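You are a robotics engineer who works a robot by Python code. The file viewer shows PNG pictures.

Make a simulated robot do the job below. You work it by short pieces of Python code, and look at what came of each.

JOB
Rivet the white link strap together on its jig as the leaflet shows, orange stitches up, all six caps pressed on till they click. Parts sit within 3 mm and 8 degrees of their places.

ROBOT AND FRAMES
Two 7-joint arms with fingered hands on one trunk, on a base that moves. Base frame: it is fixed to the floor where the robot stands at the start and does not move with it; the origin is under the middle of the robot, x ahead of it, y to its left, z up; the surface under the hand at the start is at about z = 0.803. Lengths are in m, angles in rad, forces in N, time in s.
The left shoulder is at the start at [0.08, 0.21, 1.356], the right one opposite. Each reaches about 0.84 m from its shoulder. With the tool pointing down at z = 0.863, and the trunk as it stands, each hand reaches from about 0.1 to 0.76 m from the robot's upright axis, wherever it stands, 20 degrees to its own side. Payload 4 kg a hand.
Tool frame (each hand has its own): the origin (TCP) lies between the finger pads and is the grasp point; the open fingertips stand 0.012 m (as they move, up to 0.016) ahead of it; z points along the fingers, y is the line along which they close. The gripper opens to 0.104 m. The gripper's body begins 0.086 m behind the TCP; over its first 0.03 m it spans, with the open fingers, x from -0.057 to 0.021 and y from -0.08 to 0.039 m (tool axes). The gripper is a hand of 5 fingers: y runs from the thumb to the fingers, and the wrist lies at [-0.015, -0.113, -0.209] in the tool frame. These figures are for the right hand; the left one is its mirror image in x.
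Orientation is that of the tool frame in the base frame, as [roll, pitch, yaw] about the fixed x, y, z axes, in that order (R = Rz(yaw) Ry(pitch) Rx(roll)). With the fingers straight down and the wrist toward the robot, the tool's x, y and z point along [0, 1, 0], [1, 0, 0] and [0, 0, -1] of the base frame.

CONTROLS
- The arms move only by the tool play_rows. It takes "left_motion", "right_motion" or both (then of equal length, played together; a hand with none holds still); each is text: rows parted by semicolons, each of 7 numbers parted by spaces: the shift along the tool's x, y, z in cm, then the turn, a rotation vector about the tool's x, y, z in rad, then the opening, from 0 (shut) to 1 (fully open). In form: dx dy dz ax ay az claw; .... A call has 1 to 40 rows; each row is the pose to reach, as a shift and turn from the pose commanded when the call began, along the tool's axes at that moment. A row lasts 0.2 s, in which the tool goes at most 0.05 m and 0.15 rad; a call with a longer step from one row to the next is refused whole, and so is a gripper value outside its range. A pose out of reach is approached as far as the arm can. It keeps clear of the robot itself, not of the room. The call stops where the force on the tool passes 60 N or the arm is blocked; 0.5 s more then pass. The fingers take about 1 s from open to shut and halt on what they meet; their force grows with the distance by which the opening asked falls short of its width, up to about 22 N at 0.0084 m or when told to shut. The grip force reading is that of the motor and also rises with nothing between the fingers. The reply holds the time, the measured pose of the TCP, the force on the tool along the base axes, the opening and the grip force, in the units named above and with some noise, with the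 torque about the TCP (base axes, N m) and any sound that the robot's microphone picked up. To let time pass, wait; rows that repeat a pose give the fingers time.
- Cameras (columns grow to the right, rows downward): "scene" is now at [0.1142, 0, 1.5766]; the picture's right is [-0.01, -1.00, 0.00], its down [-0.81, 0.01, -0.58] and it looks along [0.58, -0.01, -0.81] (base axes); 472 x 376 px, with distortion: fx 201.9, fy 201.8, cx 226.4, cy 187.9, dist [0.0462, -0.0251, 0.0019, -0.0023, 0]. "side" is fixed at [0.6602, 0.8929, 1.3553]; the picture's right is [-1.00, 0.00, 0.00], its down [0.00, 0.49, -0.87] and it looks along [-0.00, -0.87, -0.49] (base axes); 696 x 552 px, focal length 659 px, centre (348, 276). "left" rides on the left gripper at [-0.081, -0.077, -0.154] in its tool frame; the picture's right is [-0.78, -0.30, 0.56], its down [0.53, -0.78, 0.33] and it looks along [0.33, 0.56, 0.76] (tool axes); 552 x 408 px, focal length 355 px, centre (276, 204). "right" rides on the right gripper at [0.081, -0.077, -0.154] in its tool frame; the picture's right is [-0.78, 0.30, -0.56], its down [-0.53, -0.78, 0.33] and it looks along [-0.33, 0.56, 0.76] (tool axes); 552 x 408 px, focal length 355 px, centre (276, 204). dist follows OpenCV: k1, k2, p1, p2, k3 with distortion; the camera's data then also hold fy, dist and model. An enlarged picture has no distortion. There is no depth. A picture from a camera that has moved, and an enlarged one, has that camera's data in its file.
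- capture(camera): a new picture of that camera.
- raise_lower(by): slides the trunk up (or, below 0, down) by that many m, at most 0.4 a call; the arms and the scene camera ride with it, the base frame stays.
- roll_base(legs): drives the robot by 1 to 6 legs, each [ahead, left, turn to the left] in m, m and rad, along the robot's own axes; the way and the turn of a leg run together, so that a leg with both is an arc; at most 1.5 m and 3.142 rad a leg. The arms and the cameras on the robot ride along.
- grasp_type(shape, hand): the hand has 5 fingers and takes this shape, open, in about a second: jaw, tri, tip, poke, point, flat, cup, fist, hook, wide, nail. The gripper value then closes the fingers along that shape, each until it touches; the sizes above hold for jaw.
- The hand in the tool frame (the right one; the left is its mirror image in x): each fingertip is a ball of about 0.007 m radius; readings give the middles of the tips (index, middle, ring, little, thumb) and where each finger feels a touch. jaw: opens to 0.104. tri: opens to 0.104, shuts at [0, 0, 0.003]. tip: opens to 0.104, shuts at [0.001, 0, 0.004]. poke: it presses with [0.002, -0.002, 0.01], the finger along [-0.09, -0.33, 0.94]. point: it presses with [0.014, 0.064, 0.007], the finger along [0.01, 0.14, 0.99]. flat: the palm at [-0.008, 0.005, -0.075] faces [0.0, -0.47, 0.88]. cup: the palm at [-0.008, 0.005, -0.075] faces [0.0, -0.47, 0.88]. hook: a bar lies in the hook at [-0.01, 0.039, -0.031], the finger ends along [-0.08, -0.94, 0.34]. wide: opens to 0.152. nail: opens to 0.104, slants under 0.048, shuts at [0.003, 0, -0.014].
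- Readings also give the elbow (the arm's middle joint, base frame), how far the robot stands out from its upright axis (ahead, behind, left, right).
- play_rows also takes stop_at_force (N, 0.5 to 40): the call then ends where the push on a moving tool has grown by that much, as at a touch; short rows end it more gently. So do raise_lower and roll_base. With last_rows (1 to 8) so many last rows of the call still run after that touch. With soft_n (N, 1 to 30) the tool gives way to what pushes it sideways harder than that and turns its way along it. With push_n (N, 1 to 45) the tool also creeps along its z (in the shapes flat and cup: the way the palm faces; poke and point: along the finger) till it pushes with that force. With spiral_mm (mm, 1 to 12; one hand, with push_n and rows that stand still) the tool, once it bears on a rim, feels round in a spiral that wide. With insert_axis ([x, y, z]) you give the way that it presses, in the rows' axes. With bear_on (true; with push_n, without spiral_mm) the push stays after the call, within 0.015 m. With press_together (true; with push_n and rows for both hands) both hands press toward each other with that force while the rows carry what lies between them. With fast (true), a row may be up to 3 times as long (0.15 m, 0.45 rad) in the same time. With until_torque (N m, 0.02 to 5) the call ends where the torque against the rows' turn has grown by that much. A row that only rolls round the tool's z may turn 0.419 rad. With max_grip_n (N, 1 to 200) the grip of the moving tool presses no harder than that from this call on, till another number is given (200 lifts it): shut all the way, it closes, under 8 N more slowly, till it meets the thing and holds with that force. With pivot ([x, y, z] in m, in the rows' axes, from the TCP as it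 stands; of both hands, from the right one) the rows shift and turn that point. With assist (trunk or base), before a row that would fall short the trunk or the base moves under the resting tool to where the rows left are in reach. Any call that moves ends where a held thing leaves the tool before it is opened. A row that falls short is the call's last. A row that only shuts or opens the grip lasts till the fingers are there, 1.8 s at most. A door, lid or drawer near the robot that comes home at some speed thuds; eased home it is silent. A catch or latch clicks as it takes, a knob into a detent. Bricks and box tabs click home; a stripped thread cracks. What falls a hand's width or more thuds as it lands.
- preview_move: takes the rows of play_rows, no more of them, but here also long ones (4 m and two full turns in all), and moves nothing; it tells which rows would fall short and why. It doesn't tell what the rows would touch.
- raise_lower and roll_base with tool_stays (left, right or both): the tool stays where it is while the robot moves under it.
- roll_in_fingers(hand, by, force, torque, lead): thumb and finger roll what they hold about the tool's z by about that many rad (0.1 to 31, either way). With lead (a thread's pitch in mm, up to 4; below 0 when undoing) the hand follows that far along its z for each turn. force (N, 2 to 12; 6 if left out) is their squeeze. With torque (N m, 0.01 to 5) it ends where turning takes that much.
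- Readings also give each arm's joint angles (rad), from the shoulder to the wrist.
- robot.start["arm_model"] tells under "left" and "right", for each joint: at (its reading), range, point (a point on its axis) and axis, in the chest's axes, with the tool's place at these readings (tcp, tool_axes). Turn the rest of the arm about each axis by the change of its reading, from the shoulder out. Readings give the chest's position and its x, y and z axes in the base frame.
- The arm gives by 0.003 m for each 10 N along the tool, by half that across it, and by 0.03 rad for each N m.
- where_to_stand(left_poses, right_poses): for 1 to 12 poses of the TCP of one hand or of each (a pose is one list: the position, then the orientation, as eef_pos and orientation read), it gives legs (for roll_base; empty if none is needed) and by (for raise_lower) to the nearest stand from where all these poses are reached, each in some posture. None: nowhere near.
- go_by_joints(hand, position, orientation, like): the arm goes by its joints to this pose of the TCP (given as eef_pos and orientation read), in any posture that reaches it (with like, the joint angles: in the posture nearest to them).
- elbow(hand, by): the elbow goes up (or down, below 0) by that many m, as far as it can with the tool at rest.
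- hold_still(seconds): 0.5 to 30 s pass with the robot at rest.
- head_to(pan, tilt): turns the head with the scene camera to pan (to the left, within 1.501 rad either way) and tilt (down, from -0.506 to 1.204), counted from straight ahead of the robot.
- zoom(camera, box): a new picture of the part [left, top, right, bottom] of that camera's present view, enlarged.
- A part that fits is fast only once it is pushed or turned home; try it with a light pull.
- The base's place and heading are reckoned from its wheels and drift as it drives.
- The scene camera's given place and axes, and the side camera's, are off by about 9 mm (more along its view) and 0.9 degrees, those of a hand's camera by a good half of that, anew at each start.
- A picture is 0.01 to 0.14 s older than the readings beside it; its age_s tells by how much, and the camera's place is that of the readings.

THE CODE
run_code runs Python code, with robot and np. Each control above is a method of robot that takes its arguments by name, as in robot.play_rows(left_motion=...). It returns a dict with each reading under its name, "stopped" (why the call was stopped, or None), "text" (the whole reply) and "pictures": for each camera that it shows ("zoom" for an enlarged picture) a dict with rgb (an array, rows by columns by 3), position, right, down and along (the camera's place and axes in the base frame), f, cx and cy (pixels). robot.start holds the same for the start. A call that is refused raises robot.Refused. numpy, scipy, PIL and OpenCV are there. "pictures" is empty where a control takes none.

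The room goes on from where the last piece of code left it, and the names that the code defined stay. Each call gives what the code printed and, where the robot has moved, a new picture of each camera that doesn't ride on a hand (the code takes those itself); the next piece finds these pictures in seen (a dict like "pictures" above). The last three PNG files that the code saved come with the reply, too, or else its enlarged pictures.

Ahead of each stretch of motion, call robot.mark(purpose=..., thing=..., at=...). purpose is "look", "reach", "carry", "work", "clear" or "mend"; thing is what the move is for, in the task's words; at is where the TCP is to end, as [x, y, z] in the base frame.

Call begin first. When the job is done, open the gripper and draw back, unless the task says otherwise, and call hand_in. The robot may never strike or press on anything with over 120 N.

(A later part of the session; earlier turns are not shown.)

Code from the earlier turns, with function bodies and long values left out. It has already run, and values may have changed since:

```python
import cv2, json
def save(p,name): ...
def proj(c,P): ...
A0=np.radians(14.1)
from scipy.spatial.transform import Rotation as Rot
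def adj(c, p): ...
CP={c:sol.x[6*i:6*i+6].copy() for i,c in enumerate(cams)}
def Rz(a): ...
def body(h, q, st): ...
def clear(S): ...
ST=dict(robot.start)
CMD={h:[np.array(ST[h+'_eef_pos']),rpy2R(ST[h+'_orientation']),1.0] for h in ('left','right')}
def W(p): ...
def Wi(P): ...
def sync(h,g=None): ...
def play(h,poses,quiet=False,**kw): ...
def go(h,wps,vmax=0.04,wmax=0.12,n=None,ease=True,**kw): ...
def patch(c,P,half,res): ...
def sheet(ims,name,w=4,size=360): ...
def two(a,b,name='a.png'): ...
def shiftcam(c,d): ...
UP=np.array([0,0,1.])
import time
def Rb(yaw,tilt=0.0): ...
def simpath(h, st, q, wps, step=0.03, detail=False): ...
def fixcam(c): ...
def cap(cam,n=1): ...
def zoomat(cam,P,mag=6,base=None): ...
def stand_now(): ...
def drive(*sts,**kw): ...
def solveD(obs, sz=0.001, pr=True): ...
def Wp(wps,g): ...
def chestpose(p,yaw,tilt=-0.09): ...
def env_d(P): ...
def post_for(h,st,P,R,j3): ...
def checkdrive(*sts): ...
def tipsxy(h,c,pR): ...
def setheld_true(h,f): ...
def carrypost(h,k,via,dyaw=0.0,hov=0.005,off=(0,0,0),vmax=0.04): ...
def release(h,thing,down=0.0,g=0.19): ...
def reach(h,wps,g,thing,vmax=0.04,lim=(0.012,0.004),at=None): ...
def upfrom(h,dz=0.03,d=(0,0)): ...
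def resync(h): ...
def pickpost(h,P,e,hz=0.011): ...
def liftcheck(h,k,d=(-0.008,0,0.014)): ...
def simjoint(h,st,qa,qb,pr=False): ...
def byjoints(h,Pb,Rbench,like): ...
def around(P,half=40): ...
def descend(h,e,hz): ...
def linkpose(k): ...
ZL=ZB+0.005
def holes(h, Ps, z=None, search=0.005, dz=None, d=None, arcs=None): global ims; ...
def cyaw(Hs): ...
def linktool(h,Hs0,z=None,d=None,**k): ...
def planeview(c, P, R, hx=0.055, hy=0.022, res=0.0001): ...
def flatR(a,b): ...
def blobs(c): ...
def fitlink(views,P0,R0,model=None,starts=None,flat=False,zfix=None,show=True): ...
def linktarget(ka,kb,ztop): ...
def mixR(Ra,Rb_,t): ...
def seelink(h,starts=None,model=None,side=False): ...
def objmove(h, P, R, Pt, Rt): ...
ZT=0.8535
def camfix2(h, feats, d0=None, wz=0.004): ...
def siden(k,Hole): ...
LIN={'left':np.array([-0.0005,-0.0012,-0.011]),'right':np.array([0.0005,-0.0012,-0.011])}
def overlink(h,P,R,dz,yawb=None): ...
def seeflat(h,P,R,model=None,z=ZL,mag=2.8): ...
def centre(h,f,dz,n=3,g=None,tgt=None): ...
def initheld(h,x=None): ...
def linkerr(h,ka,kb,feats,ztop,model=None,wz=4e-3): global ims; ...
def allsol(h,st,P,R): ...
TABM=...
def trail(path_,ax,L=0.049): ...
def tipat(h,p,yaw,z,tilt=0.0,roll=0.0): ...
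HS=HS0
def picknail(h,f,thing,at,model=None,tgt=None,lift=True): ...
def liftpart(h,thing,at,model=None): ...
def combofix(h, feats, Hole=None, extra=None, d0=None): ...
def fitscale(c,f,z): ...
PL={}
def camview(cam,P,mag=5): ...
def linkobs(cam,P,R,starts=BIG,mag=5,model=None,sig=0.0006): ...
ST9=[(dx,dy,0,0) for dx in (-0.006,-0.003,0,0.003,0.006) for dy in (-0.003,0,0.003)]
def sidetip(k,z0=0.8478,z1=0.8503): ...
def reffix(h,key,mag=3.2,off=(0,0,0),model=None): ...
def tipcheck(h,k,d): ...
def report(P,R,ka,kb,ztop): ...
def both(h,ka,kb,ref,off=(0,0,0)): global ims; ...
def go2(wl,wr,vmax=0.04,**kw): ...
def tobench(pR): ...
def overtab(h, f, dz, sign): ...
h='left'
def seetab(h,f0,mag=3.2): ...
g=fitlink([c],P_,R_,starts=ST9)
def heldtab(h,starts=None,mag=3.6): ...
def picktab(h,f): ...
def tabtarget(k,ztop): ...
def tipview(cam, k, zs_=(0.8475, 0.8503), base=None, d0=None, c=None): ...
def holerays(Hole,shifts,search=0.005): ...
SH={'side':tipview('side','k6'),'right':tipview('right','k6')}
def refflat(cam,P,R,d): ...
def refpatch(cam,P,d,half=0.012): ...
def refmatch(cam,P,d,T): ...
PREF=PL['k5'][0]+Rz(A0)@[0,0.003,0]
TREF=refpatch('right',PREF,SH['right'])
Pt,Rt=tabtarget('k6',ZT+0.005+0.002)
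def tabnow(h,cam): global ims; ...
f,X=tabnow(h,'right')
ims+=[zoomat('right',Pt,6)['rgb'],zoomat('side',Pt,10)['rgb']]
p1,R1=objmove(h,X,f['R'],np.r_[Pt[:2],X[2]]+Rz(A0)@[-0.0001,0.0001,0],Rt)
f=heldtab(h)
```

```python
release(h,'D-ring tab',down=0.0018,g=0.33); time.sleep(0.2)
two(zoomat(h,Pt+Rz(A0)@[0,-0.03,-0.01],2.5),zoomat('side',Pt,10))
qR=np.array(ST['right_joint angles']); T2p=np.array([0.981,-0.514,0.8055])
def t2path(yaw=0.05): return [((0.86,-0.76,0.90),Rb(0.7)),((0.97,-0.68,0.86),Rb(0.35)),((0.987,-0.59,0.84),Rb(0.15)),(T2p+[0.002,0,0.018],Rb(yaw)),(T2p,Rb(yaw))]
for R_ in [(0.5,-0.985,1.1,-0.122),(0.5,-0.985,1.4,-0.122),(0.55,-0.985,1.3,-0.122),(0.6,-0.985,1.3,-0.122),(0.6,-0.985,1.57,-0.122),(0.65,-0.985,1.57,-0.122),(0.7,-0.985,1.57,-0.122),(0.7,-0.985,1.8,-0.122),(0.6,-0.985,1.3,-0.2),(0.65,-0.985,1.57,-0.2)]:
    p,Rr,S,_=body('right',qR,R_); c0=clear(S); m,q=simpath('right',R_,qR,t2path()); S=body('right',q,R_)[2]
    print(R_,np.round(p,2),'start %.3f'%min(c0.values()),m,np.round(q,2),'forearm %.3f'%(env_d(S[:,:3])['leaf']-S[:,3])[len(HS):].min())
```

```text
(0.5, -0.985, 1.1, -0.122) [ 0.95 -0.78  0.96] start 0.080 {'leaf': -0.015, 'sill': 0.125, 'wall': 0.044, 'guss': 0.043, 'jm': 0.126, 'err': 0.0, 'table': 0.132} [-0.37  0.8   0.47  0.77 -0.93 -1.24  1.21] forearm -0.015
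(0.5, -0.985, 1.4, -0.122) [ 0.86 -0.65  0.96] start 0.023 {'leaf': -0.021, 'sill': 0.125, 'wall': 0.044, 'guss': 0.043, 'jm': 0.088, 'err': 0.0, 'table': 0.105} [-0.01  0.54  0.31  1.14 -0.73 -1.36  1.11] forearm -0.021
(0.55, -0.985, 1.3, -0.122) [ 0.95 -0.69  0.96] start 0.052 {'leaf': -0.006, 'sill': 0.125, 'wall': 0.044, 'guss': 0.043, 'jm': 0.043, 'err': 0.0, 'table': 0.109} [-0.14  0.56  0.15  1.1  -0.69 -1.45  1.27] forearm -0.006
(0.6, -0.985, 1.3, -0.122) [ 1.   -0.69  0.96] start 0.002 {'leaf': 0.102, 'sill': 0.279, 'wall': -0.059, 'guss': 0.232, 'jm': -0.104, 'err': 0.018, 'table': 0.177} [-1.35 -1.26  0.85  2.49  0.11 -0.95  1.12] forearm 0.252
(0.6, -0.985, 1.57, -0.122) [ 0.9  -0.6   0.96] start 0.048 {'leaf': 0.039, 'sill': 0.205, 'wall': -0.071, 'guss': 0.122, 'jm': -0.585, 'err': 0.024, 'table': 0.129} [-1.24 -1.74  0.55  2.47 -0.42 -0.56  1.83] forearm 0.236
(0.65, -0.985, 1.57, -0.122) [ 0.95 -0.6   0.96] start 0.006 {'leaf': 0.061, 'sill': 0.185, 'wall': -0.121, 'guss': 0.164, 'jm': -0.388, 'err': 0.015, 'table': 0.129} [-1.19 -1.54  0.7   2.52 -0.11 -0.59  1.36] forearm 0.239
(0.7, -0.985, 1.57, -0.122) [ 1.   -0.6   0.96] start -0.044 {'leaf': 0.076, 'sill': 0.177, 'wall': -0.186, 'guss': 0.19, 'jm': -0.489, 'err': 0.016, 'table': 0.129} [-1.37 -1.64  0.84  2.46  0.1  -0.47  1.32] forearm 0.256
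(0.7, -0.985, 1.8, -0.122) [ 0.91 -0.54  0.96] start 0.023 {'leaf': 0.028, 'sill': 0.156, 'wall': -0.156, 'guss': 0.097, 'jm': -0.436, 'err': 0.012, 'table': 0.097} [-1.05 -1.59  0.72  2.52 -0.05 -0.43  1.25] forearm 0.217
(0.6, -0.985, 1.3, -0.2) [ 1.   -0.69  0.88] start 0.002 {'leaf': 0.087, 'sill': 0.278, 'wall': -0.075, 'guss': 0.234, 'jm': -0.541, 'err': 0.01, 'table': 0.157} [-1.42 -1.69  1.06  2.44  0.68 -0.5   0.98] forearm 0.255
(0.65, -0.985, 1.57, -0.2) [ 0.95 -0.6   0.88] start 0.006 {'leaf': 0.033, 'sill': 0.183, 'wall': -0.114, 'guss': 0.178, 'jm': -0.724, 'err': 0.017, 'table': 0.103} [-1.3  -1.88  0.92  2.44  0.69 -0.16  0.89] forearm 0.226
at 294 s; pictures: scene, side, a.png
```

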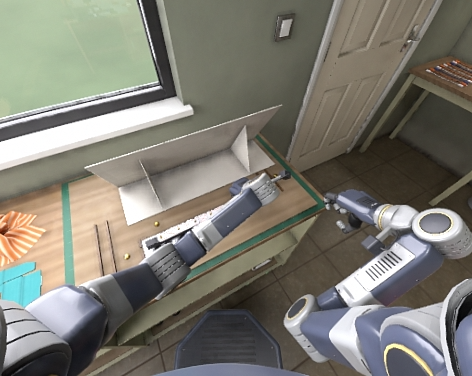

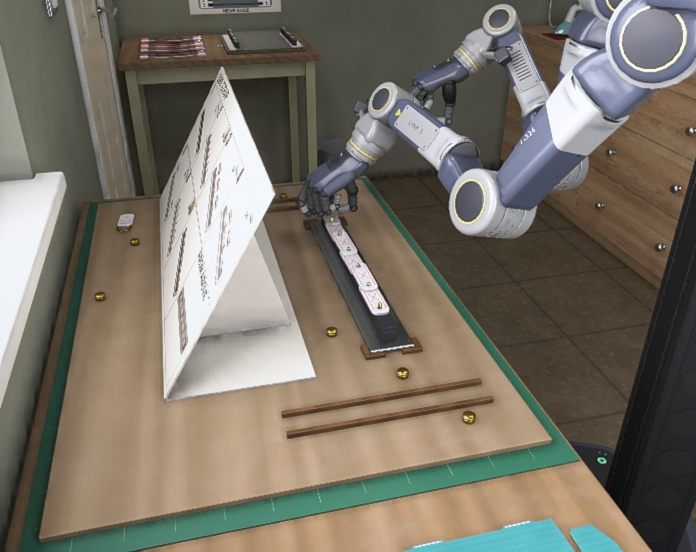

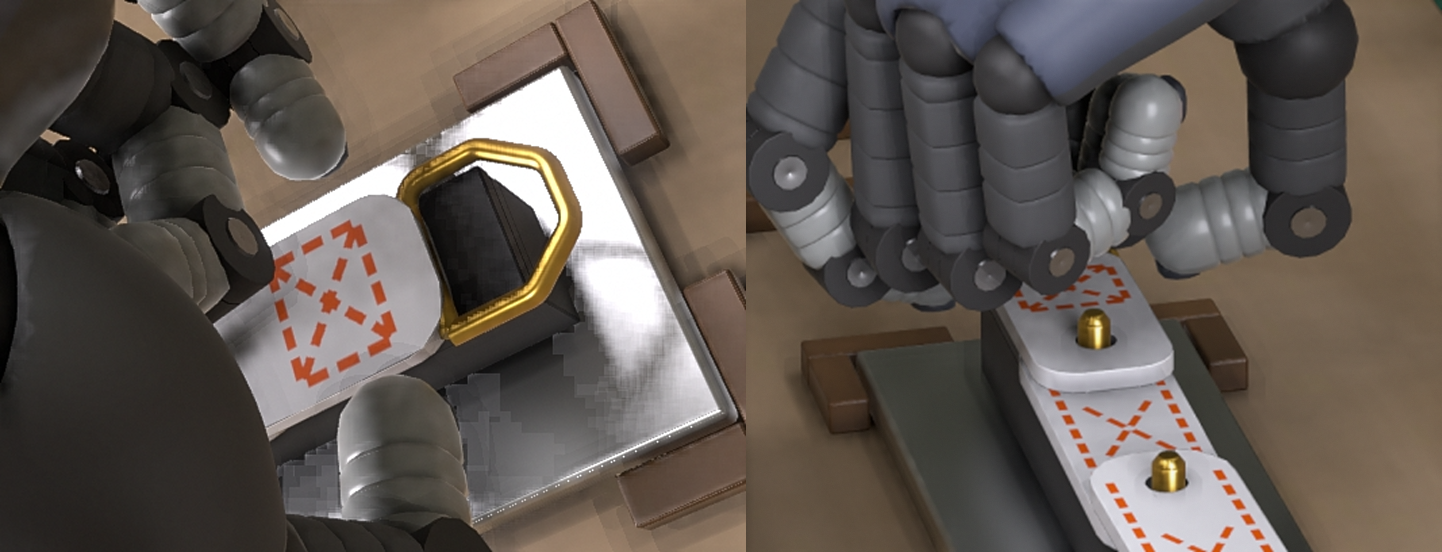

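```python
ENT=(np.array([0.985,-0.655,0.875]),Rb(0.3))
def t2path(yaw=0.05): return [((0.988,-0.58,0.84),Rb(0.15)),(T2p+[0.002,0,0.018],Rb(yaw)),(T2p,Rb(yaw))]
def outpath(): return [(T2p+[0.002,0,0.028],Rb(0.05)),((0.985,-0.60,0.85),Rb(0.2)),((0.93,-0.69,0.865),Rb(0.7)),((0.80,-0.68,0.87),Rb(1.2)),((0.68,-0.60,0.88),Rb(1.3))]
for R_ in [(0.5,-0.985,1.1,-0.122),(0.53,-0.985,1.2,-0.122),(0.56,-0.99,1.25,-0.122),(0.48,-1.0,1.2,-0.122),(0.45,-0.985,1.0,-0.122)]:
  p,Rr,S,_=body('right',qR,R_); print(R_,np.round(p,2),'start %.3f'%min(clear(S).values()))
  for j3 in (0.3,0,-0.3,-0.6,-0.9):
    q=post_for('right',R_,*ENT,j3)
    if q is None: continue
    mj=simjoint('right',R_,qR,q); m,q2=simpath('right',R_,q,t2path()); S=body('right',q2,R_)[2]; mo,q3=simpath('right',R_,q2,outpath())
    print('   ',np.round(q,2),mj['leaf'],mj['zmin'],'|',m['leaf'],m['wall'],m['jm'],m['err'],np.round(q2,2),'forearm %.3f'%(env_d(S[:,:3])['leaf']-S[:,3])[len(HS):].min(),'| out',mo['leaf'],mo['wall'],mo['jm'],mo['err'],np.round(q3,2))
```

```text
(0.5, -0.985, 1.1, -0.122) [ 0.95 -0.78  0.96] start 0.080
    [-0.24  0.33  0.3   1.67 -0.51 -1.48  0.64] 0.059 0.873 | -0.009 0.041 0.531 0.0 [-0.28  0.77  0.25  0.77 -0.78 -1.29  1.25] forearm -0.009 | out -0.009 0.044 0.491 0.0 [-0.62  0.2  -0.07  1.83 -0.27 -1.45  0.44]
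    [ 0.    0.32  0.    1.67 -0.45 -1.51  0.71] 0.059 0.875 | -0.002 0.041 0.495 0.0 [-0.16  0.76 -0.03  0.77 -0.6  -1.34  1.32] forearm -0.002 | out -0.002 0.044 0.491 0.0 [-0.33  0.22 -0.39  1.83 -0.23 -1.47  0.49]
    [ 0.24  0.33 -0.3   1.67 -0.38 -1.54  0.78] 0.059 0.875 | 0.004 0.041 0.464 0.0 [-0.05  0.78 -0.3   0.77 -0.42 -1.38  1.39] forearm 0.004 | out 0.004 0.044 0.491 0.0 [-0.06  0.26 -0.71  1.83 -0.18 -1.48  0.57]
    [ 0.48  0.37 -0.6   1.67 -0.3  -1.57  0.87] 0.059 0.875 | 0.009 0.041 0.434 0.0 [ 0.04  0.81 -0.56  0.77 -0.25 -1.41  1.46] forearm 0.011 | out 0.009 0.044 0.457 0.0 [ 0.19  0.35 -1.04  1.83 -0.1  -1.5   0.68]
    [ 0.69  0.45 -0.9   1.67 -0.19 -1.6   0.98] 0.059 0.875 | 0.009 0.041 0.406 0.0 [ 0.12  0.85 -0.78  0.77 -0.09 -1.42  1.53] forearm 0.018 | out 0.009 0.044 0.433 0.007 [ 0.31  0.45 -1.24  1.83 -0.02 -1.51  0.8 ]
(0.53, -0.985, 1.2, -0.122) [ 0.95 -0.73  0.96] start 0.060
    [-0.21  0.23  0.3   1.79 -0.52 -1.53  0.7 ] 0.059 0.874 | -0.008 0.041 0.478 0.0 [-0.26  0.66  0.26  0.96 -0.76 -1.38  1.25] forearm -0.008 | out -0.008 0.044 0.411 0.0 [-0.6   0.16 -0.11  1.88 -0.34 -1.5   0.54]
    [ 0.05  0.22  0.    1.79 -0.47 -1.56  0.75] 0.059 0.875 | -0.002 0.041 0.451 0.0 [-0.11  0.65 -0.04  0.96 -0.6  -1.43  1.32] forearm -0.002 | out -0.002 0.044 0.411 0.0 [-0.3   0.17 -0.44  1.88 -0.3  -1.51  0.59]
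    [ 0.3   0.23 -0.29  1.79 -0.43 -1.58  0.8 ] 0.059 0.875 | 0.006 0.041 0.426 0.0 [ 0.03  0.66 -0.31  0.96 -0.44 -1.48  1.39] forearm 0.006 | out 0.006 0.044 0.411 0.0 [-0.02  0.21 -0.77  1.88 -0.26 -1.53  0.66]
    [ 0.56  0.26 -0.6   1.79 -0.37 -1.61  0.86] 0.059 0.875 | 0.009 0.041 0.4 0.0 [ 0.16  0.7  -0.57  0.96 -0.29 -1.51  1.47] forearm 0.013 | out 0.009 0.044 0.392 0.0 [ 0.27  0.32 -1.15  1.88 -0.16 -1.56  0.79]
    [ 0.8   0.32 -0.9   1.79 -0.29 -1.64  0.95] 0.059 0.875 | 0.009 0.041 0.37 0.0 [ 0.24  0.75 -0.78  0.96 -0.15 -1.52  1.55] forearm 0.019 | out 0.009 0.044 0.367 0.0 [ 1.4  -0.39 -1.87  1.88 -0.55 -1.34  0.22]
(0.56, -0.99, 1.25, -0.122) [ 0.97 -0.72  0.96] start 0.035
    [-0.26  0.17  0.3   1.85 -0.54 -1.58  0.77] 0.059 0.873 | -0.005 0.041 0.431 0.0 [-0.28  0.61  0.27  1.03 -0.77 -1.43  1.28] forearm -0.005 | out -0.005 0.044 0.392 0.0 [-0.65  0.18 -0.12  1.86 -0.39 -1.53  0.63]
    [ 0.01  0.17  0.    1.85 -0.51 -1.6   0.81] 0.059 0.874 | 0.002 0.041 0.408 0.0 [-0.12  0.6  -0.03  1.03 -0.61 -1.49  1.35] forearm 0.002 | out 0.002 0.044 0.392 0.0 [-0.35  0.19 -0.45  1.86 -0.35 -1.55  0.68]
    [ 0.27  0.17 -0.28  1.85 -0.47 -1.62  0.85] 0.059 0.875 | 0.009 0.041 0.388 0.0 [ 0.03  0.61 -0.3   1.03 -0.47 -1.53  1.43] forearm 0.009 | out 0.009 0.044 0.381 0.0 [-0.08  0.23 -0.77  1.86 -0.29 -1.57  0.75]
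    [ 0.55  0.2  -0.6   1.85 -0.43 -1.64  0.9 ] 0.059 0.875 | 0.009 0.041 0.36 0.0 [ 0.17  0.65 -0.58  1.03 -0.31 -1.57  1.51] forearm 0.017 | out 0.009 0.044 0.34 0.0 [ 0.22  0.36 -1.17  1.86 -0.18 -1.61  0.9 ]
    [ 0.79  0.25 -0.9   1.85 -0.37 -1.67  0.97] 0.059 0.875 | 0.009 0.041 0.327 0.0 [ 0.26  0.7  -0.79  1.03 -0.17 -1.58  1.59] forearm 0.019 | out 0.009 0.044 0.312 0.0 [ 1.36 -0.42 -1.87  1.86 -0.63 -1.34  0.3 ]
(0.48, -1.0, 1.2, -0.122) [ 0.9  -0.75  0.96] start 0.110
    [-0.08  0.34  0.3   1.66 -0.49 -1.45  0.59] 0.058 0.874 | -0.013 0.041 0.554 0.0 [-0.14  0.77  0.24  0.78 -0.77 -1.27  1.22] forearm -0.013 | out -0.013 0.044 0.481 0.0 [-0.45  0.17 -0.07  1.87 -0.24 -1.44  0.38]
    [ 0.16  0.33  0.    1.66 -0.42 -1.49  0.66] 0.058 0.875 | -0.005 0.041 0.52 0.0 [-0.02  0.76 -0.04  0.78 -0.59 -1.32  1.28] forearm -0.005 | out -0.005 0.044 0.481 0.0 [-0.16  0.18 -0.4   1.87 -0.21 -1.46  0.43]
    [ 0.4   0.34 -0.3   1.66 -0.35 -1.52  0.74] 0.059 0.875 | 0.002 0.041 0.49 0.0 [ 0.09  0.77 -0.31  0.78 -0.41 -1.36  1.35] forearm 0.002 | out 0.002 0.044 0.481 0.0 [ 0.12  0.22 -0.72  1.87 -0.17 -1.47  0.5 ]
    [ 0.63  0.38 -0.6   1.66 -0.27 -1.55  0.83] 0.059 0.875 | 0.009 0.041 0.462 0.0 [ 0.19  0.8  -0.56  0.78 -0.24 -1.39  1.43] forearm 0.009 | out 0.009 0.044 0.481 0.0 [ 0.39  0.3  -1.06  1.87 -0.1  -1.48  0.61]
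    [ 0.84  0.46 -0.9   1.66 -0.17 -1.57  0.94] 0.059 0.875 | 0.009 0.041 0.436 0.0 [ 0.26  0.85 -0.78  0.78 -0.09 -1.4   1.5 ] forearm 0.015 | out 0.009 0.044 0.462 0.024 [ 1.15  0.39 -1.76  2.02 -0.   -1.48  0.66]
(0.45, -0.985, 1.0, -0.122) [ 0.91 -0.82  0.96] start 0.110
    [-0.22  0.48  0.3   1.48 -0.5  -1.39  0.56] 0.059 0.872 | -0.009 0.041 0.344 0.0 [-0.25  0.96  0.23  0.44 -0.82 -1.15  1.29] forearm -0.009 | out -0.009 0.044 0.344 0.0 [-0.59  0.25 -0.01  1.77 -0.18 -1.41  0.27]
    [-0.    0.46  0.    1.48 -0.4  -1.43  0.65] 0.059 0.875 | -0.002 0.041 0.344 0.0 [-0.18  0.96 -0.04  0.44 -0.6  -1.18  1.33] forearm -0.002 | out -0.002 0.044 0.344 0.0 [-0.31  0.26 -0.33  1.77 -0.13 -1.42  0.34]
    [ 0.21  0.47 -0.3   1.48 -0.31 -1.46  0.74] 0.059 0.875 | 0.003 0.041 0.344 0.0 [-0.12  0.96 -0.3   0.44 -0.39 -1.21  1.38] forearm 0.003 | out 0.003 0.044 0.344 0.0 [-0.05  0.3  -0.65  1.77 -0.07 -1.42  0.42]
    [ 0.42  0.52 -0.6   1.48 -0.2  -1.49  0.85] 0.059 0.875 | 0.008 0.041 0.344 0.0 [-0.07  0.98 -0.55  0.44 -0.19 -1.22  1.43] forearm 0.008 | out 0.008 0.044 0.344 0.0 [ 0.18  0.39 -0.96  1.77  0.   -1.43  0.54]
    [ 0.6   0.61 -0.9   1.48 -0.06 -1.51  0.98] 0.059 0.875 | 0.009 0.041 0.344 0.0 [-0.02  1.01 -0.78  0.44 -0.   -1.23  1.48] forearm 0.013 | out 0.009 0.044 0.344 0.0 [ 0.32  0.5  -1.19  1.77  0.09 -1.42  0.66]
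at 294 s; pictures: none, as the robot has not moved
```

```python
resync('left'); h='left'; p0=Wi(CMD[h][0]); Rn=Rz(-A0)@CMD[h][1]; pk,Rk=tobench(chestpose((0.40,0.10,0.96),-0.35,-0.15))
w=[(p0+[0,0,0.026],Rn),((0.58,-0.29,0.92),mixR(Rn,Rk,0.5)),(pk,Rk)]
m,q=simpath(h,stand_now(),np.array(ST[h+'_joint angles']),w); print(pk,m,np.round(q,2)); assert m['jm']>0.05 and m['leaf']>0.03
robot.mark(purpose='clear',thing='D-ring tab',at=list(W(pk))); go(h,Wp(w,0.33),vmax=0.045)
tz=stand_now()[3]; route=[(0.135,-0.68,-0.2,tz),(0.51,-1.005,1.18,tz)]; m=checkdrive(*route)
g=fitlink([camview('side',Pt+0.02*Rt[:,0]-0.01*UP,8)],np.r_[Pt[:2],0.8498],Rt,model=TABM,starts=ST9); save(zoomat('side',W([0.607,-0.25,0.85]),4),'a.png')
```

```text
[ 0.57032892 -0.1684455   0.96      ] {'leaf': 0.137, 'sill': 0.386, 'wall': 0.425, 'guss': 0.129, 'jm': 0.277, 'err': 0.0, 'table': 0.047} [ 0.2   0.01 -0.45  2.29  0.08 -1.51 -0.08]
left t 297.9 bench [ 0.5703 -0.1693  0.9606] rot [-0.063 -0.139 -0.811] err [ 0.2 -0.8  0.6] gap 0.0339 gf 0.1 F [0.7, 0.2, 0.5] stop None
   q [0.155, 0.019, -0.415, 2.29, 0.068, -1.515, -0.054] tips [-0.0019, 0.0239, -0.0143] [-0.0014, -0.0249, -0.0149] chest z 1.2347
    ["left joints allow a turn about the tool's z of: [4.189, -1.047]"]
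{'base': 0.029, 'lleaf': 0.139, 'lsill': 0.414, 'lwall': 0.466, 'lguss': 0.155, 'ltable': 0.104, 'rleaf': 0.147, 'rsill': 0.357, 'rwall': 0.077, 'rguss': 0.272, 'rtable': 0.142}
   link [ 0.6077 -0.3561  0.8501] yaw -3.140 x up 0.0 y up 0.2 deg n 14 e 0.037
at 298 s; pictures: scene, side, a.png
```

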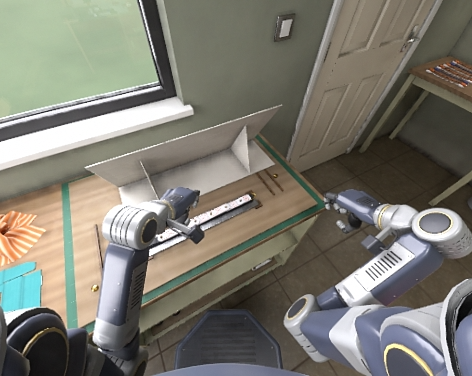

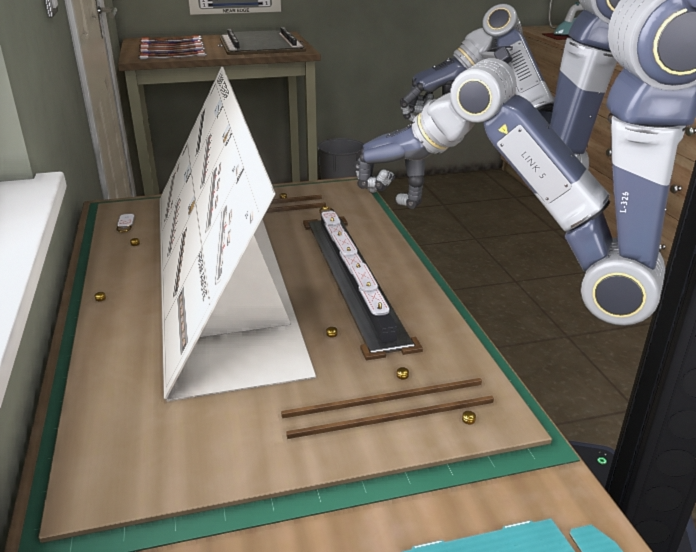

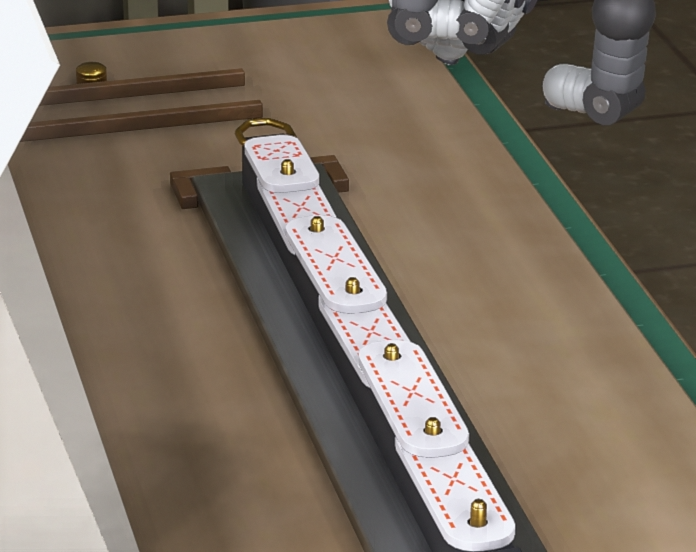

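```python
robot.mark(purpose='reach',thing='D-ring tab',at=list(W(T2p)))
r=drive(*route); time.sleep(0.3); save(cap('right'),'a.png'); save(cap('left'),'b.png')
```

```text
legs [[0.1687, -0.584, 0.2716], [0.1929, -0.5022, 1.38]] stopped None stand [ 0.519 -1.039  1.157 -0.123] t 304.9
at 305 s; pictures: scene, side, a.png, b.png
```

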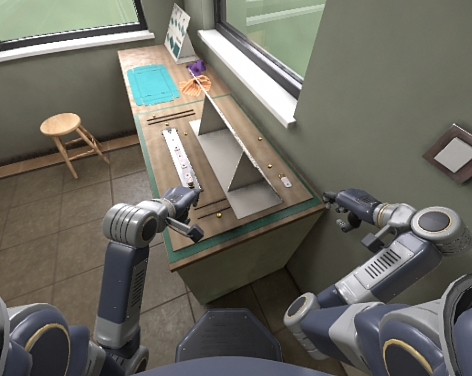

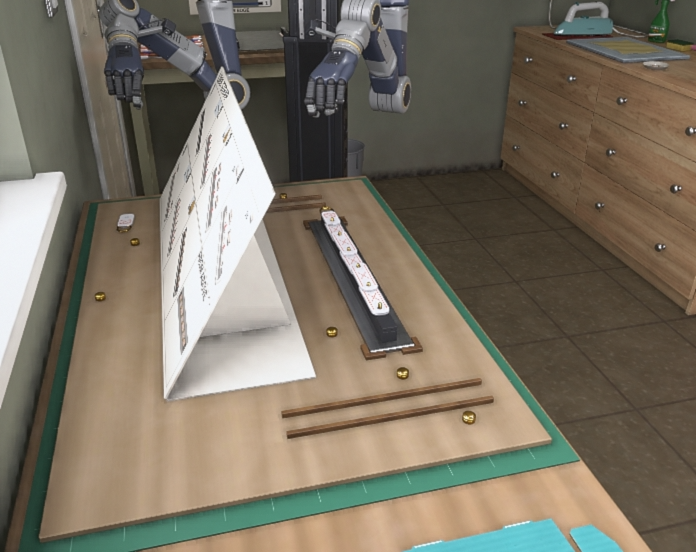

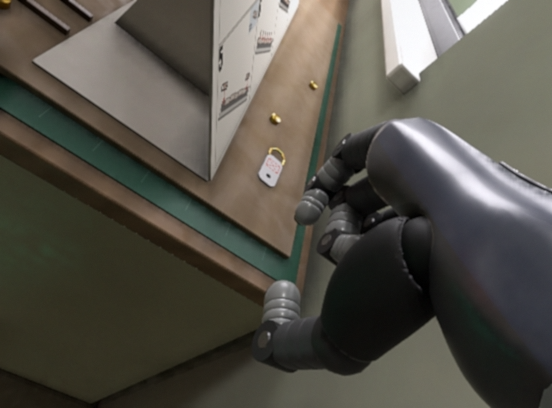

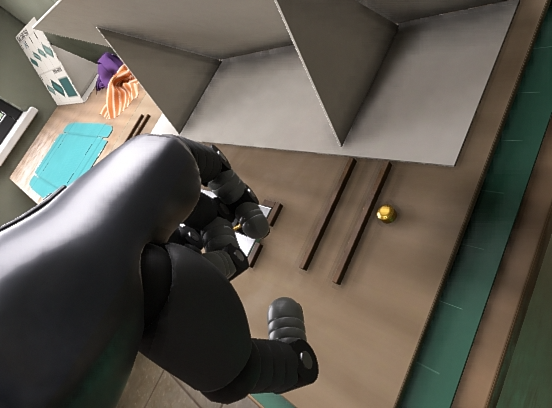

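```python
ims=[]
for P_ in (PL['k2'][0],PL['k4'][0],W([0.976,-0.5407,ZL])):
    c=adj(fixcam(around(P_,22)),CP['scene']); im=c['rgb'].copy(); q=proj(c,P_); cv2.drawMarker(im,(int(q[0]),int(q[1])),(0,255,0),cv2.MARKER_CROSS,15,1); ims.append(im)
c=camview('right',W([0.976,-0.5407,ZL]),4); im=c['rgb'].copy(); q=proj(c,W([0.976,-0.5407,ZL])); cv2.drawMarker(im,(int(q[0]),int(q[1])),(0,255,0),cv2.MARKER_CROSS,15,1); ims.append(im)
sheet(ims,'a.png',w=2,size=472)
```

```text
at 305 s; pictures: a.png
```

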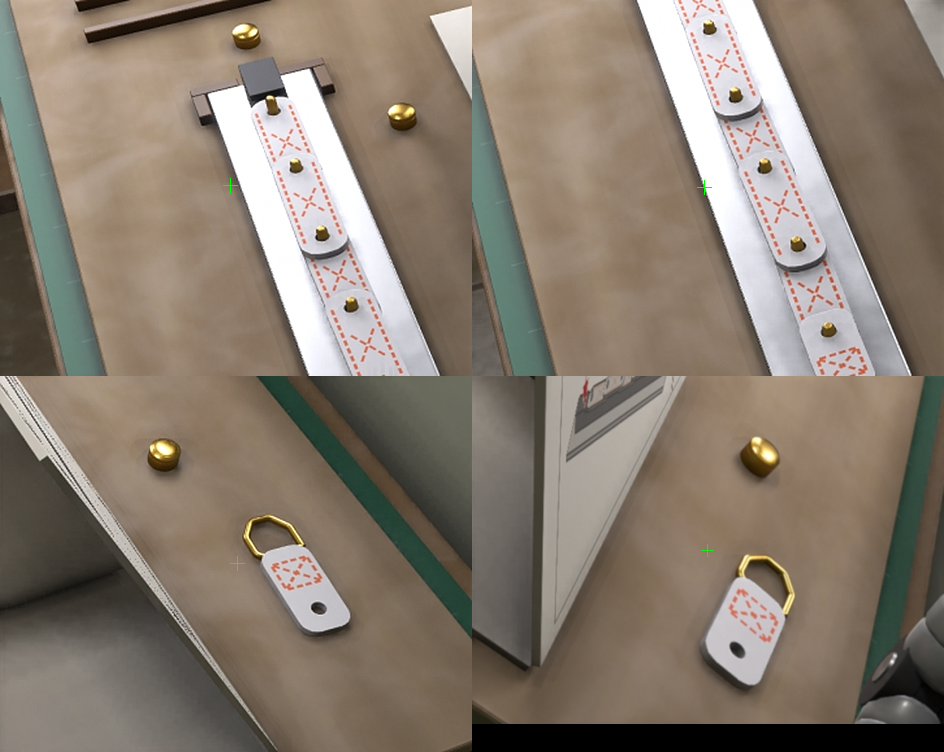

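```python
T2h=W([0.976,-0.5407,ZL]); obs=[]
for P_,px,s in ((PL['k2'][0],(308,203),0.001),(PL['k4'][0],(308,207),0.001),(T2h,(318,232),0.003)):
    obs.append(('scene',adj(fixcam(around(P_,22)),CP['scene']),np.array(px,float),P_,s))
obs.append(('right',camview('right',T2h,4),np.array([310,319.]),T2h,0.003))
solveD(obs); sync('left'); sync('right')
ims=[]; R2=flatR(W([0.075,1,0]),W([0,0,0])); obs=linkobs('scene',*PL['k2'],starts=ST9)+linkobs('scene',*PL['k4'],starts=ST9)+linkobs('scene',T2h,R2,model=TABM,starts=ST9,sig=0.002)+linkobs('right',T2h,R2,model=TABM,starts=ST9,sig=0.002,mag=6)
solveD(obs); sync('left'); sync('right'); sheet(ims,'a.png')
```

```text
drift step [-17.5  22.7] 0.0304 own [-0.   0.   0.  -0.  -0.1 -0.  -0.  -0.3 -0.3  1.3 -0.3  0.1] res [-0.4 -0.7  0.1  0.4  1.   0.1 -0.1  0. ] stand [ 0.5103 -1.0142  1.187  -0.1225]
scene none
scene none
scene none
right none
Traceback (most recent call last):
  File "code180", line 7, in <module>
    solveD(obs); sync('left'); sync('right'); sheet(ims,'a.png')
    ~~~~~~^^^^^
  File "code47", line 11, in solveD
    cen=obs[0][1]['position']*[1,1,0]; cn=sorted({o[0] for o in obs})
        ~~~^^^
IndexError: list index out of range
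at 305 s; pictures: 1643_zoom.png, 1645_zoom.png, 1647_zoom.png
```

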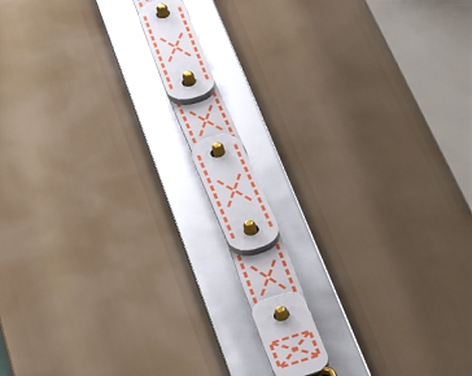

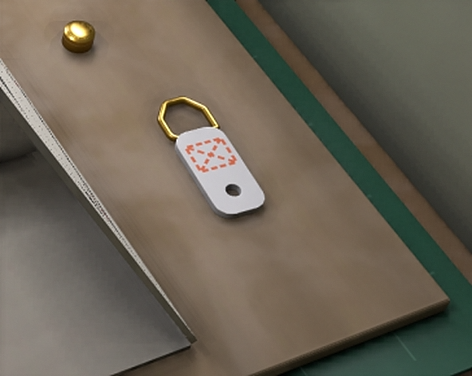

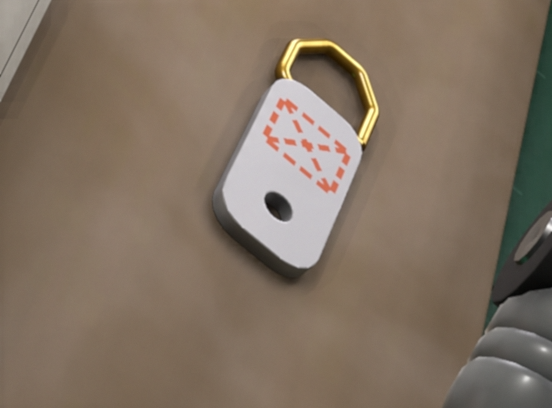

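```python
def blobs(c):
    im=c['rgb'].astype(np.float32); r,g,b=im[...,0],im[...,1],im[...,2]
    o=(r-b)/(r+20); o2=(r-g)/(r+20); s=(r-g-0.6*(g-b))/(r+20); pk=np.percentile(o2[s>0.2],85) if (s>0.2).sum()>30 else 0.5
    t=min(0.27,0.56*pk); m=((o>1.5*t)&(o2>t)&(s>0.08)).astype(np.uint8)
    n,lab,st,cen=cv2.connectedComponentsWithStats(m)
    return np.array([(cen[i,0]+0.5,cen[i,1]+0.5,st[i,4]) for i in range(1,n) if st[i,4]>=4]).reshape(-1,3)
h='right'; c=camview(h,T2h+0.02*R2[:,0],6); fT=fitlink([c],T2h,R2,model=TABM,starts=ST9,flat=True,zfix=ZL)
if fT is None: fT=dict(P=T2h,R=R2)
else: save(dict(rgb=fT['ims'][0]),'a.png')
pT,RTb=overtab(h,fT,0.018,1); print(pT); st=stand_now(); qR=np.array(ST['right_joint angles'])
T2p=pT+[0.003,0,-0.018]
for j3 in (-0.3,-0.6,-0.8,-1.0):
    q=post_for('right',st,*ENT,j3); mj=simjoint('right',st,qR,q); m,q2=simpath('right',st,q,t2path(0.03)); S=body('right',q2,st)[2]; mo,q3=simpath('right',st,q2,outpath())
    print('   ',np.round(q,2),mj,'|',m['leaf'],m['wall'],m['jm'],m['err'],np.round(q2,2),'forearm %.3f'%(env_d(S[:,:3])['leaf']-S[:,3])[len(HS):].min(),'| out',mo['leaf'],mo['wall'],mo['jm'],mo['err'],np.round(q3,2))
print(Wi(CMD[h][0]),np.round(qR,2)); simjoint('right',st,qR,post_for('right',st,*ENT,-0.8),pr=True)
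```

```text
link [ 0.9768 -0.5409  0.8166] yaw -0.088 x up 0.0 y up 0.0 deg n 13 e 0.039
[ 0.98015785 -0.51394395  0.8231    ]
    [ 0.28  0.34 -0.29  1.65 -0.4  -1.56  0.82] {'leaf': 0.059, 'sill': 0.25, 'guss': 0.123, 'table': 0.183, 'zmin': 0.875} | 0.008 0.041 0.447 0.0 [-0.01  0.81 -0.28  0.71 -0.44 -1.39  1.43] forearm 0.008 | out 0.008 0.044 0.48 0.0 [-0.04  0.3  -0.68  1.79 -0.18 -1.49  0.61]
    [ 0.52  0.39 -0.6   1.65 -0.31 -1.59  0.91] {'leaf': 0.059, 'sill': 0.25, 'guss': 0.123, 'table': 0.186, 'zmin': 0.875} | 0.011 0.041 0.415 0.0 [ 0.08  0.84 -0.54  0.71 -0.25 -1.41  1.5 ] forearm 0.015 | out 0.011 0.044 0.443 0.0 [ 0.2   0.39 -1.01  1.79 -0.09 -1.51  0.73]
    [ 0.66  0.43 -0.8   1.65 -0.24 -1.61  0.98] {'leaf': 0.059, 'sill': 0.25, 'guss': 0.123, 'table': 0.189, 'zmin': 0.875} | 0.011 0.041 0.394 0.0 [ 0.13  0.87 -0.69  0.71 -0.14 -1.42  1.54] forearm 0.019 | out 0.011 0.044 0.425 0.0 [ 0.3   0.47 -1.18  1.79 -0.03 -1.51  0.82]
    [ 0.79  0.51 -1.    1.65 -0.15 -1.63  1.07] {'leaf': 0.059, 'sill': 0.247, 'guss': 0.122, 'table': 0.192, 'zmin': 0.875} | 0.011 0.041 0.377 0.0 [ 0.17  0.9  -0.83  0.71 -0.03 -1.42  1.59] forearm 0.020 | out 0.011 0.044 0.247 0.0 [ 1.62 -0.45 -1.99  1.79 -0.52 -1.31  0.12]
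[ 0.93467184 -0.7655674   0.9569    ] [-0.18  0.23  1.03  2.13  0.63 -1.88 -0.95]
    [ 0.936 -0.767  0.958] tilt 0.20
    [ 0.931 -0.733  0.946] tilt 0.18
    [ 0.932 -0.703  0.933] tilt 0.24
    [ 0.942 -0.679  0.916] tilt 0.25
    [ 0.96  -0.662  0.896] tilt 0.16
    [ 0.985 -0.655  0.875] tilt 0.00
at 305 s; pictures: a.png
```

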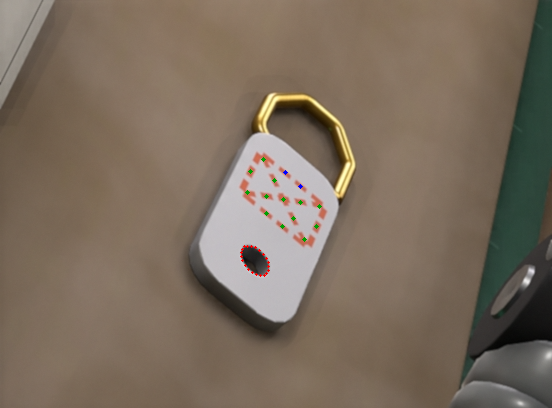

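```python
q=post_for('right',st,*ENT,-0.75)
robot.mark(purpose='reach',thing='D-ring tab',at=list(W(T2p)))
byjoints(h,*ENT,q); resync(h)
w=[((0.988,-0.58,0.845),Rb(0.15)),(T2p+[0.004,-0.012,0.021],Rb(0.05))]
m,q2=simpath(h,stand_now(),np.array(ST[h+'_joint angles']),w+[(T2p,Rb(0.0))]); print(m); assert m['leaf']>0.008
go(h,Wp(w,0.35),vmax=0.03); time.sleep(0.3)
f=seetab(h,fT); two(cap(h),f['ims'][0]); two(fixcam(around(W([0.84,-0.58,0.99]),50)),zoomat('side',W([0.87,-0.53,0.98]),4),'b.png')
```

```text
right t 308.9 bench [ 0.9852 -0.655   0.8742] rot [-0.001  0.002  0.298] err [ 0.2  0.  -0.8] gap 0.0345 gf 0.0 F [-0.7, -0.1, -0.4] stop None
   q [0.597, 0.407, -0.702, 1.662, -0.272, -1.607, 0.939] tips [0.002, 0.0245, -0.0137] [0.0015, -0.0256, -0.0153] chest z 1.2335
{'leaf': 0.01, 'sill': 0.12, 'wall': 0.04, 'guss': 0.043, 'jm': 0.4, 'err': 0.0, 'table': 0.132}
right t 310.6 bench [ 0.9852 -0.5262  0.829 ] rot [0.001 0.002 0.052] err [-1.9 -0.8  2.9] gap 0.0364 gf 0.0 F [0.2, -0.7, -0.3] stop None
   q [0.175, 0.806, -0.625, 0.892, -0.204, -1.501, 1.449] tips [0.0027, 0.0244, -0.0137] [0.0015, -0.0258, -0.0148] chest z 1.2336
    ["right joints allow a turn about the tool's z of: [0.698, -2.443]"]
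   link [ 0.9754 -0.5398  0.8179] yaw -0.088 x up -0.0 y up 0.3 deg n 15 e 0.048
   in tool [13.57 -5.96 11.57] dyaw -0.138
at 311 s; pictures: scene, side, a.png, b.png
```

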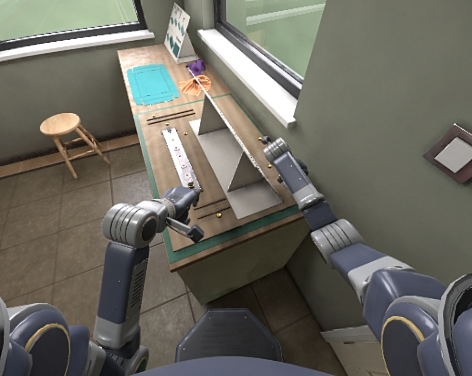

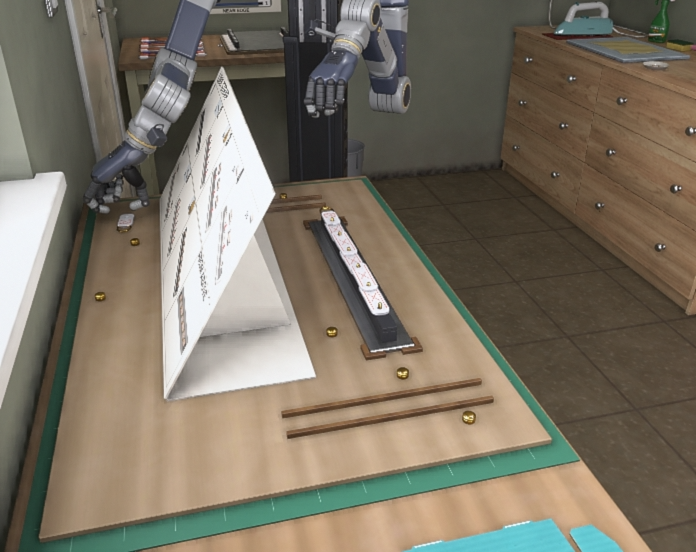

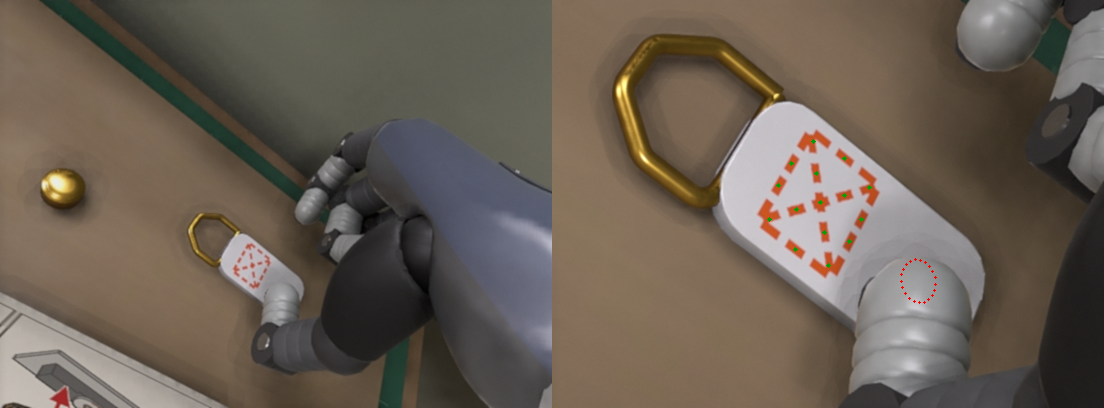

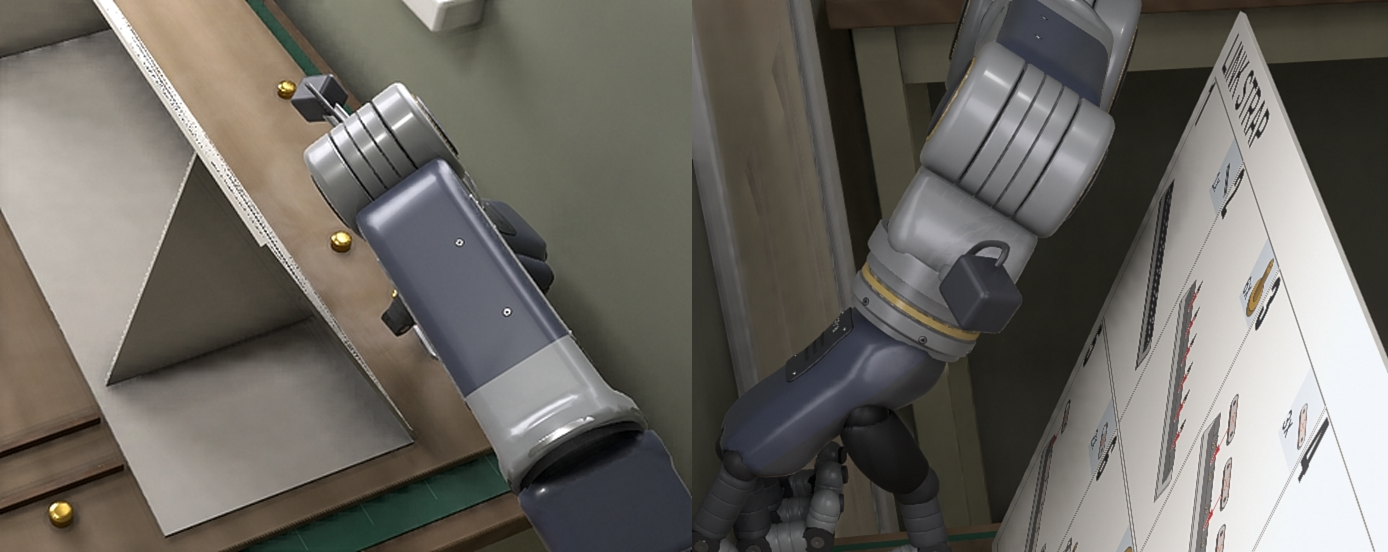

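```python
e=f['T']-LIN[h]; R0_=CMD[h][1]; R1=Rz(f['dyaw'])@R0_; p1=CMD[h][0]+R0_@f['T']-R1@LIN[h]+0.009*UP
go(h,[(p1,R1,0.35)],n=4); time.sleep(0.3); f=seetab(h,f); save(fixcam(around(W([0.84,-0.58,0.99]),50)),'b.png')
f=picktab(h,f); two(f['ims'][0],fixcam(around(W([0.84,-0.58,0.99]),50)))
```

```text
right t 311.6 bench [ 0.9821 -0.5128  0.8138] rot [-0.003  0.004 -0.088] err [ 0.6 -0.1  1.8] gap 0.0364 gf 0.0 F [0.5, 0.1, -1.0] stop None
   q [0.072, 0.895, -0.585, 0.668, -0.199, -1.489, 1.609] tips [0.0027, 0.0244, -0.0137] [0.0015, -0.0258, -0.0148] chest z 1.2336
    ["right joints allow a turn about the tool's z of: [0.349, -2.443]"]
   link [ 0.976  -0.5407  0.816 ] yaw -0.092 x up -0.4 y up -0.1 deg n 14 e 0.074
   in tool [ 0.66 -2.37 -2.48] dyaw -0.003
right t 312.6 bench [ 0.9807 -0.5116  0.808 ] rot [-0.003  0.004 -0.086] err [0.5 0.1 2. ] gap 0.0364 gf 0.1 F [-0.2, -0.8, 0.1] stop None
   q [0.061, 0.897, -0.583, 0.639, -0.199, -1.468, 1.618] tips [0.0027, 0.0244, -0.0137] [0.0015, -0.0258, -0.0148] chest z 1.2336
    ["right joints allow a turn about the tool's z of: [0.349, -2.443]"]
   link [ 0.9771 -0.5392  0.817 ] yaw -0.087 x up 0.1 y up 0.1 deg n 15 e 0.049
   in tool [-1.06 -1.38 -8.46] dyaw -0.003
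right t 313.7 bench [ 0.98   -0.5121  0.8048] rot [ 0.002  0.002 -0.086] err [0. 0. 0.] gap 0.0367 gf 0.0 F [-0.3, -0.2, 3.3] stop None
   q [0.061, 0.892, -0.583, 0.637, -0.204, -1.461, 1.625] tips [0.0019, 0.025, -0.015] [0.0015, -0.0258, -0.0148] chest z 1.2336
    ['right_touch: [[0.0054, 0.0203, -0.0068], -, -, -, [0.0007, -0.026, -0.0075]]', "right joints allow a turn about the tool's z of: [0.349, -2.443]"]
right t 315.4 bench [ 0.9794 -0.5134  0.8066] rot [ 0.     0.003 -0.083] err [0. 0. 0.] gap 0.0208 gf 5.0 F [-0.8, 0.8, 4.0] stop None
   q [0.061, 0.892, -0.583, 0.641, -0.202, -1.463, 1.621] tips [0.0033, 0.0163, -0.0142] [0.0024, -0.0205, -0.0151] chest z 1.2336
    ['right_touch: [[0.0008, 0.0121, -0.0092], -, -, -, [-0.0001, -0.0141, -0.0093]]', "right joints allow a turn about the tool's z of: [0.349, -2.443]"]
   tab hole [ 0.975  -0.5394  0.8171] yaw -0.106 ring up 0.0 y up 0.3 n 13 e 0.053 pinch in tool [  0.22  -1.2  -11.4 ]
at 315 s; pictures: scene, side, b.png, a.png
```

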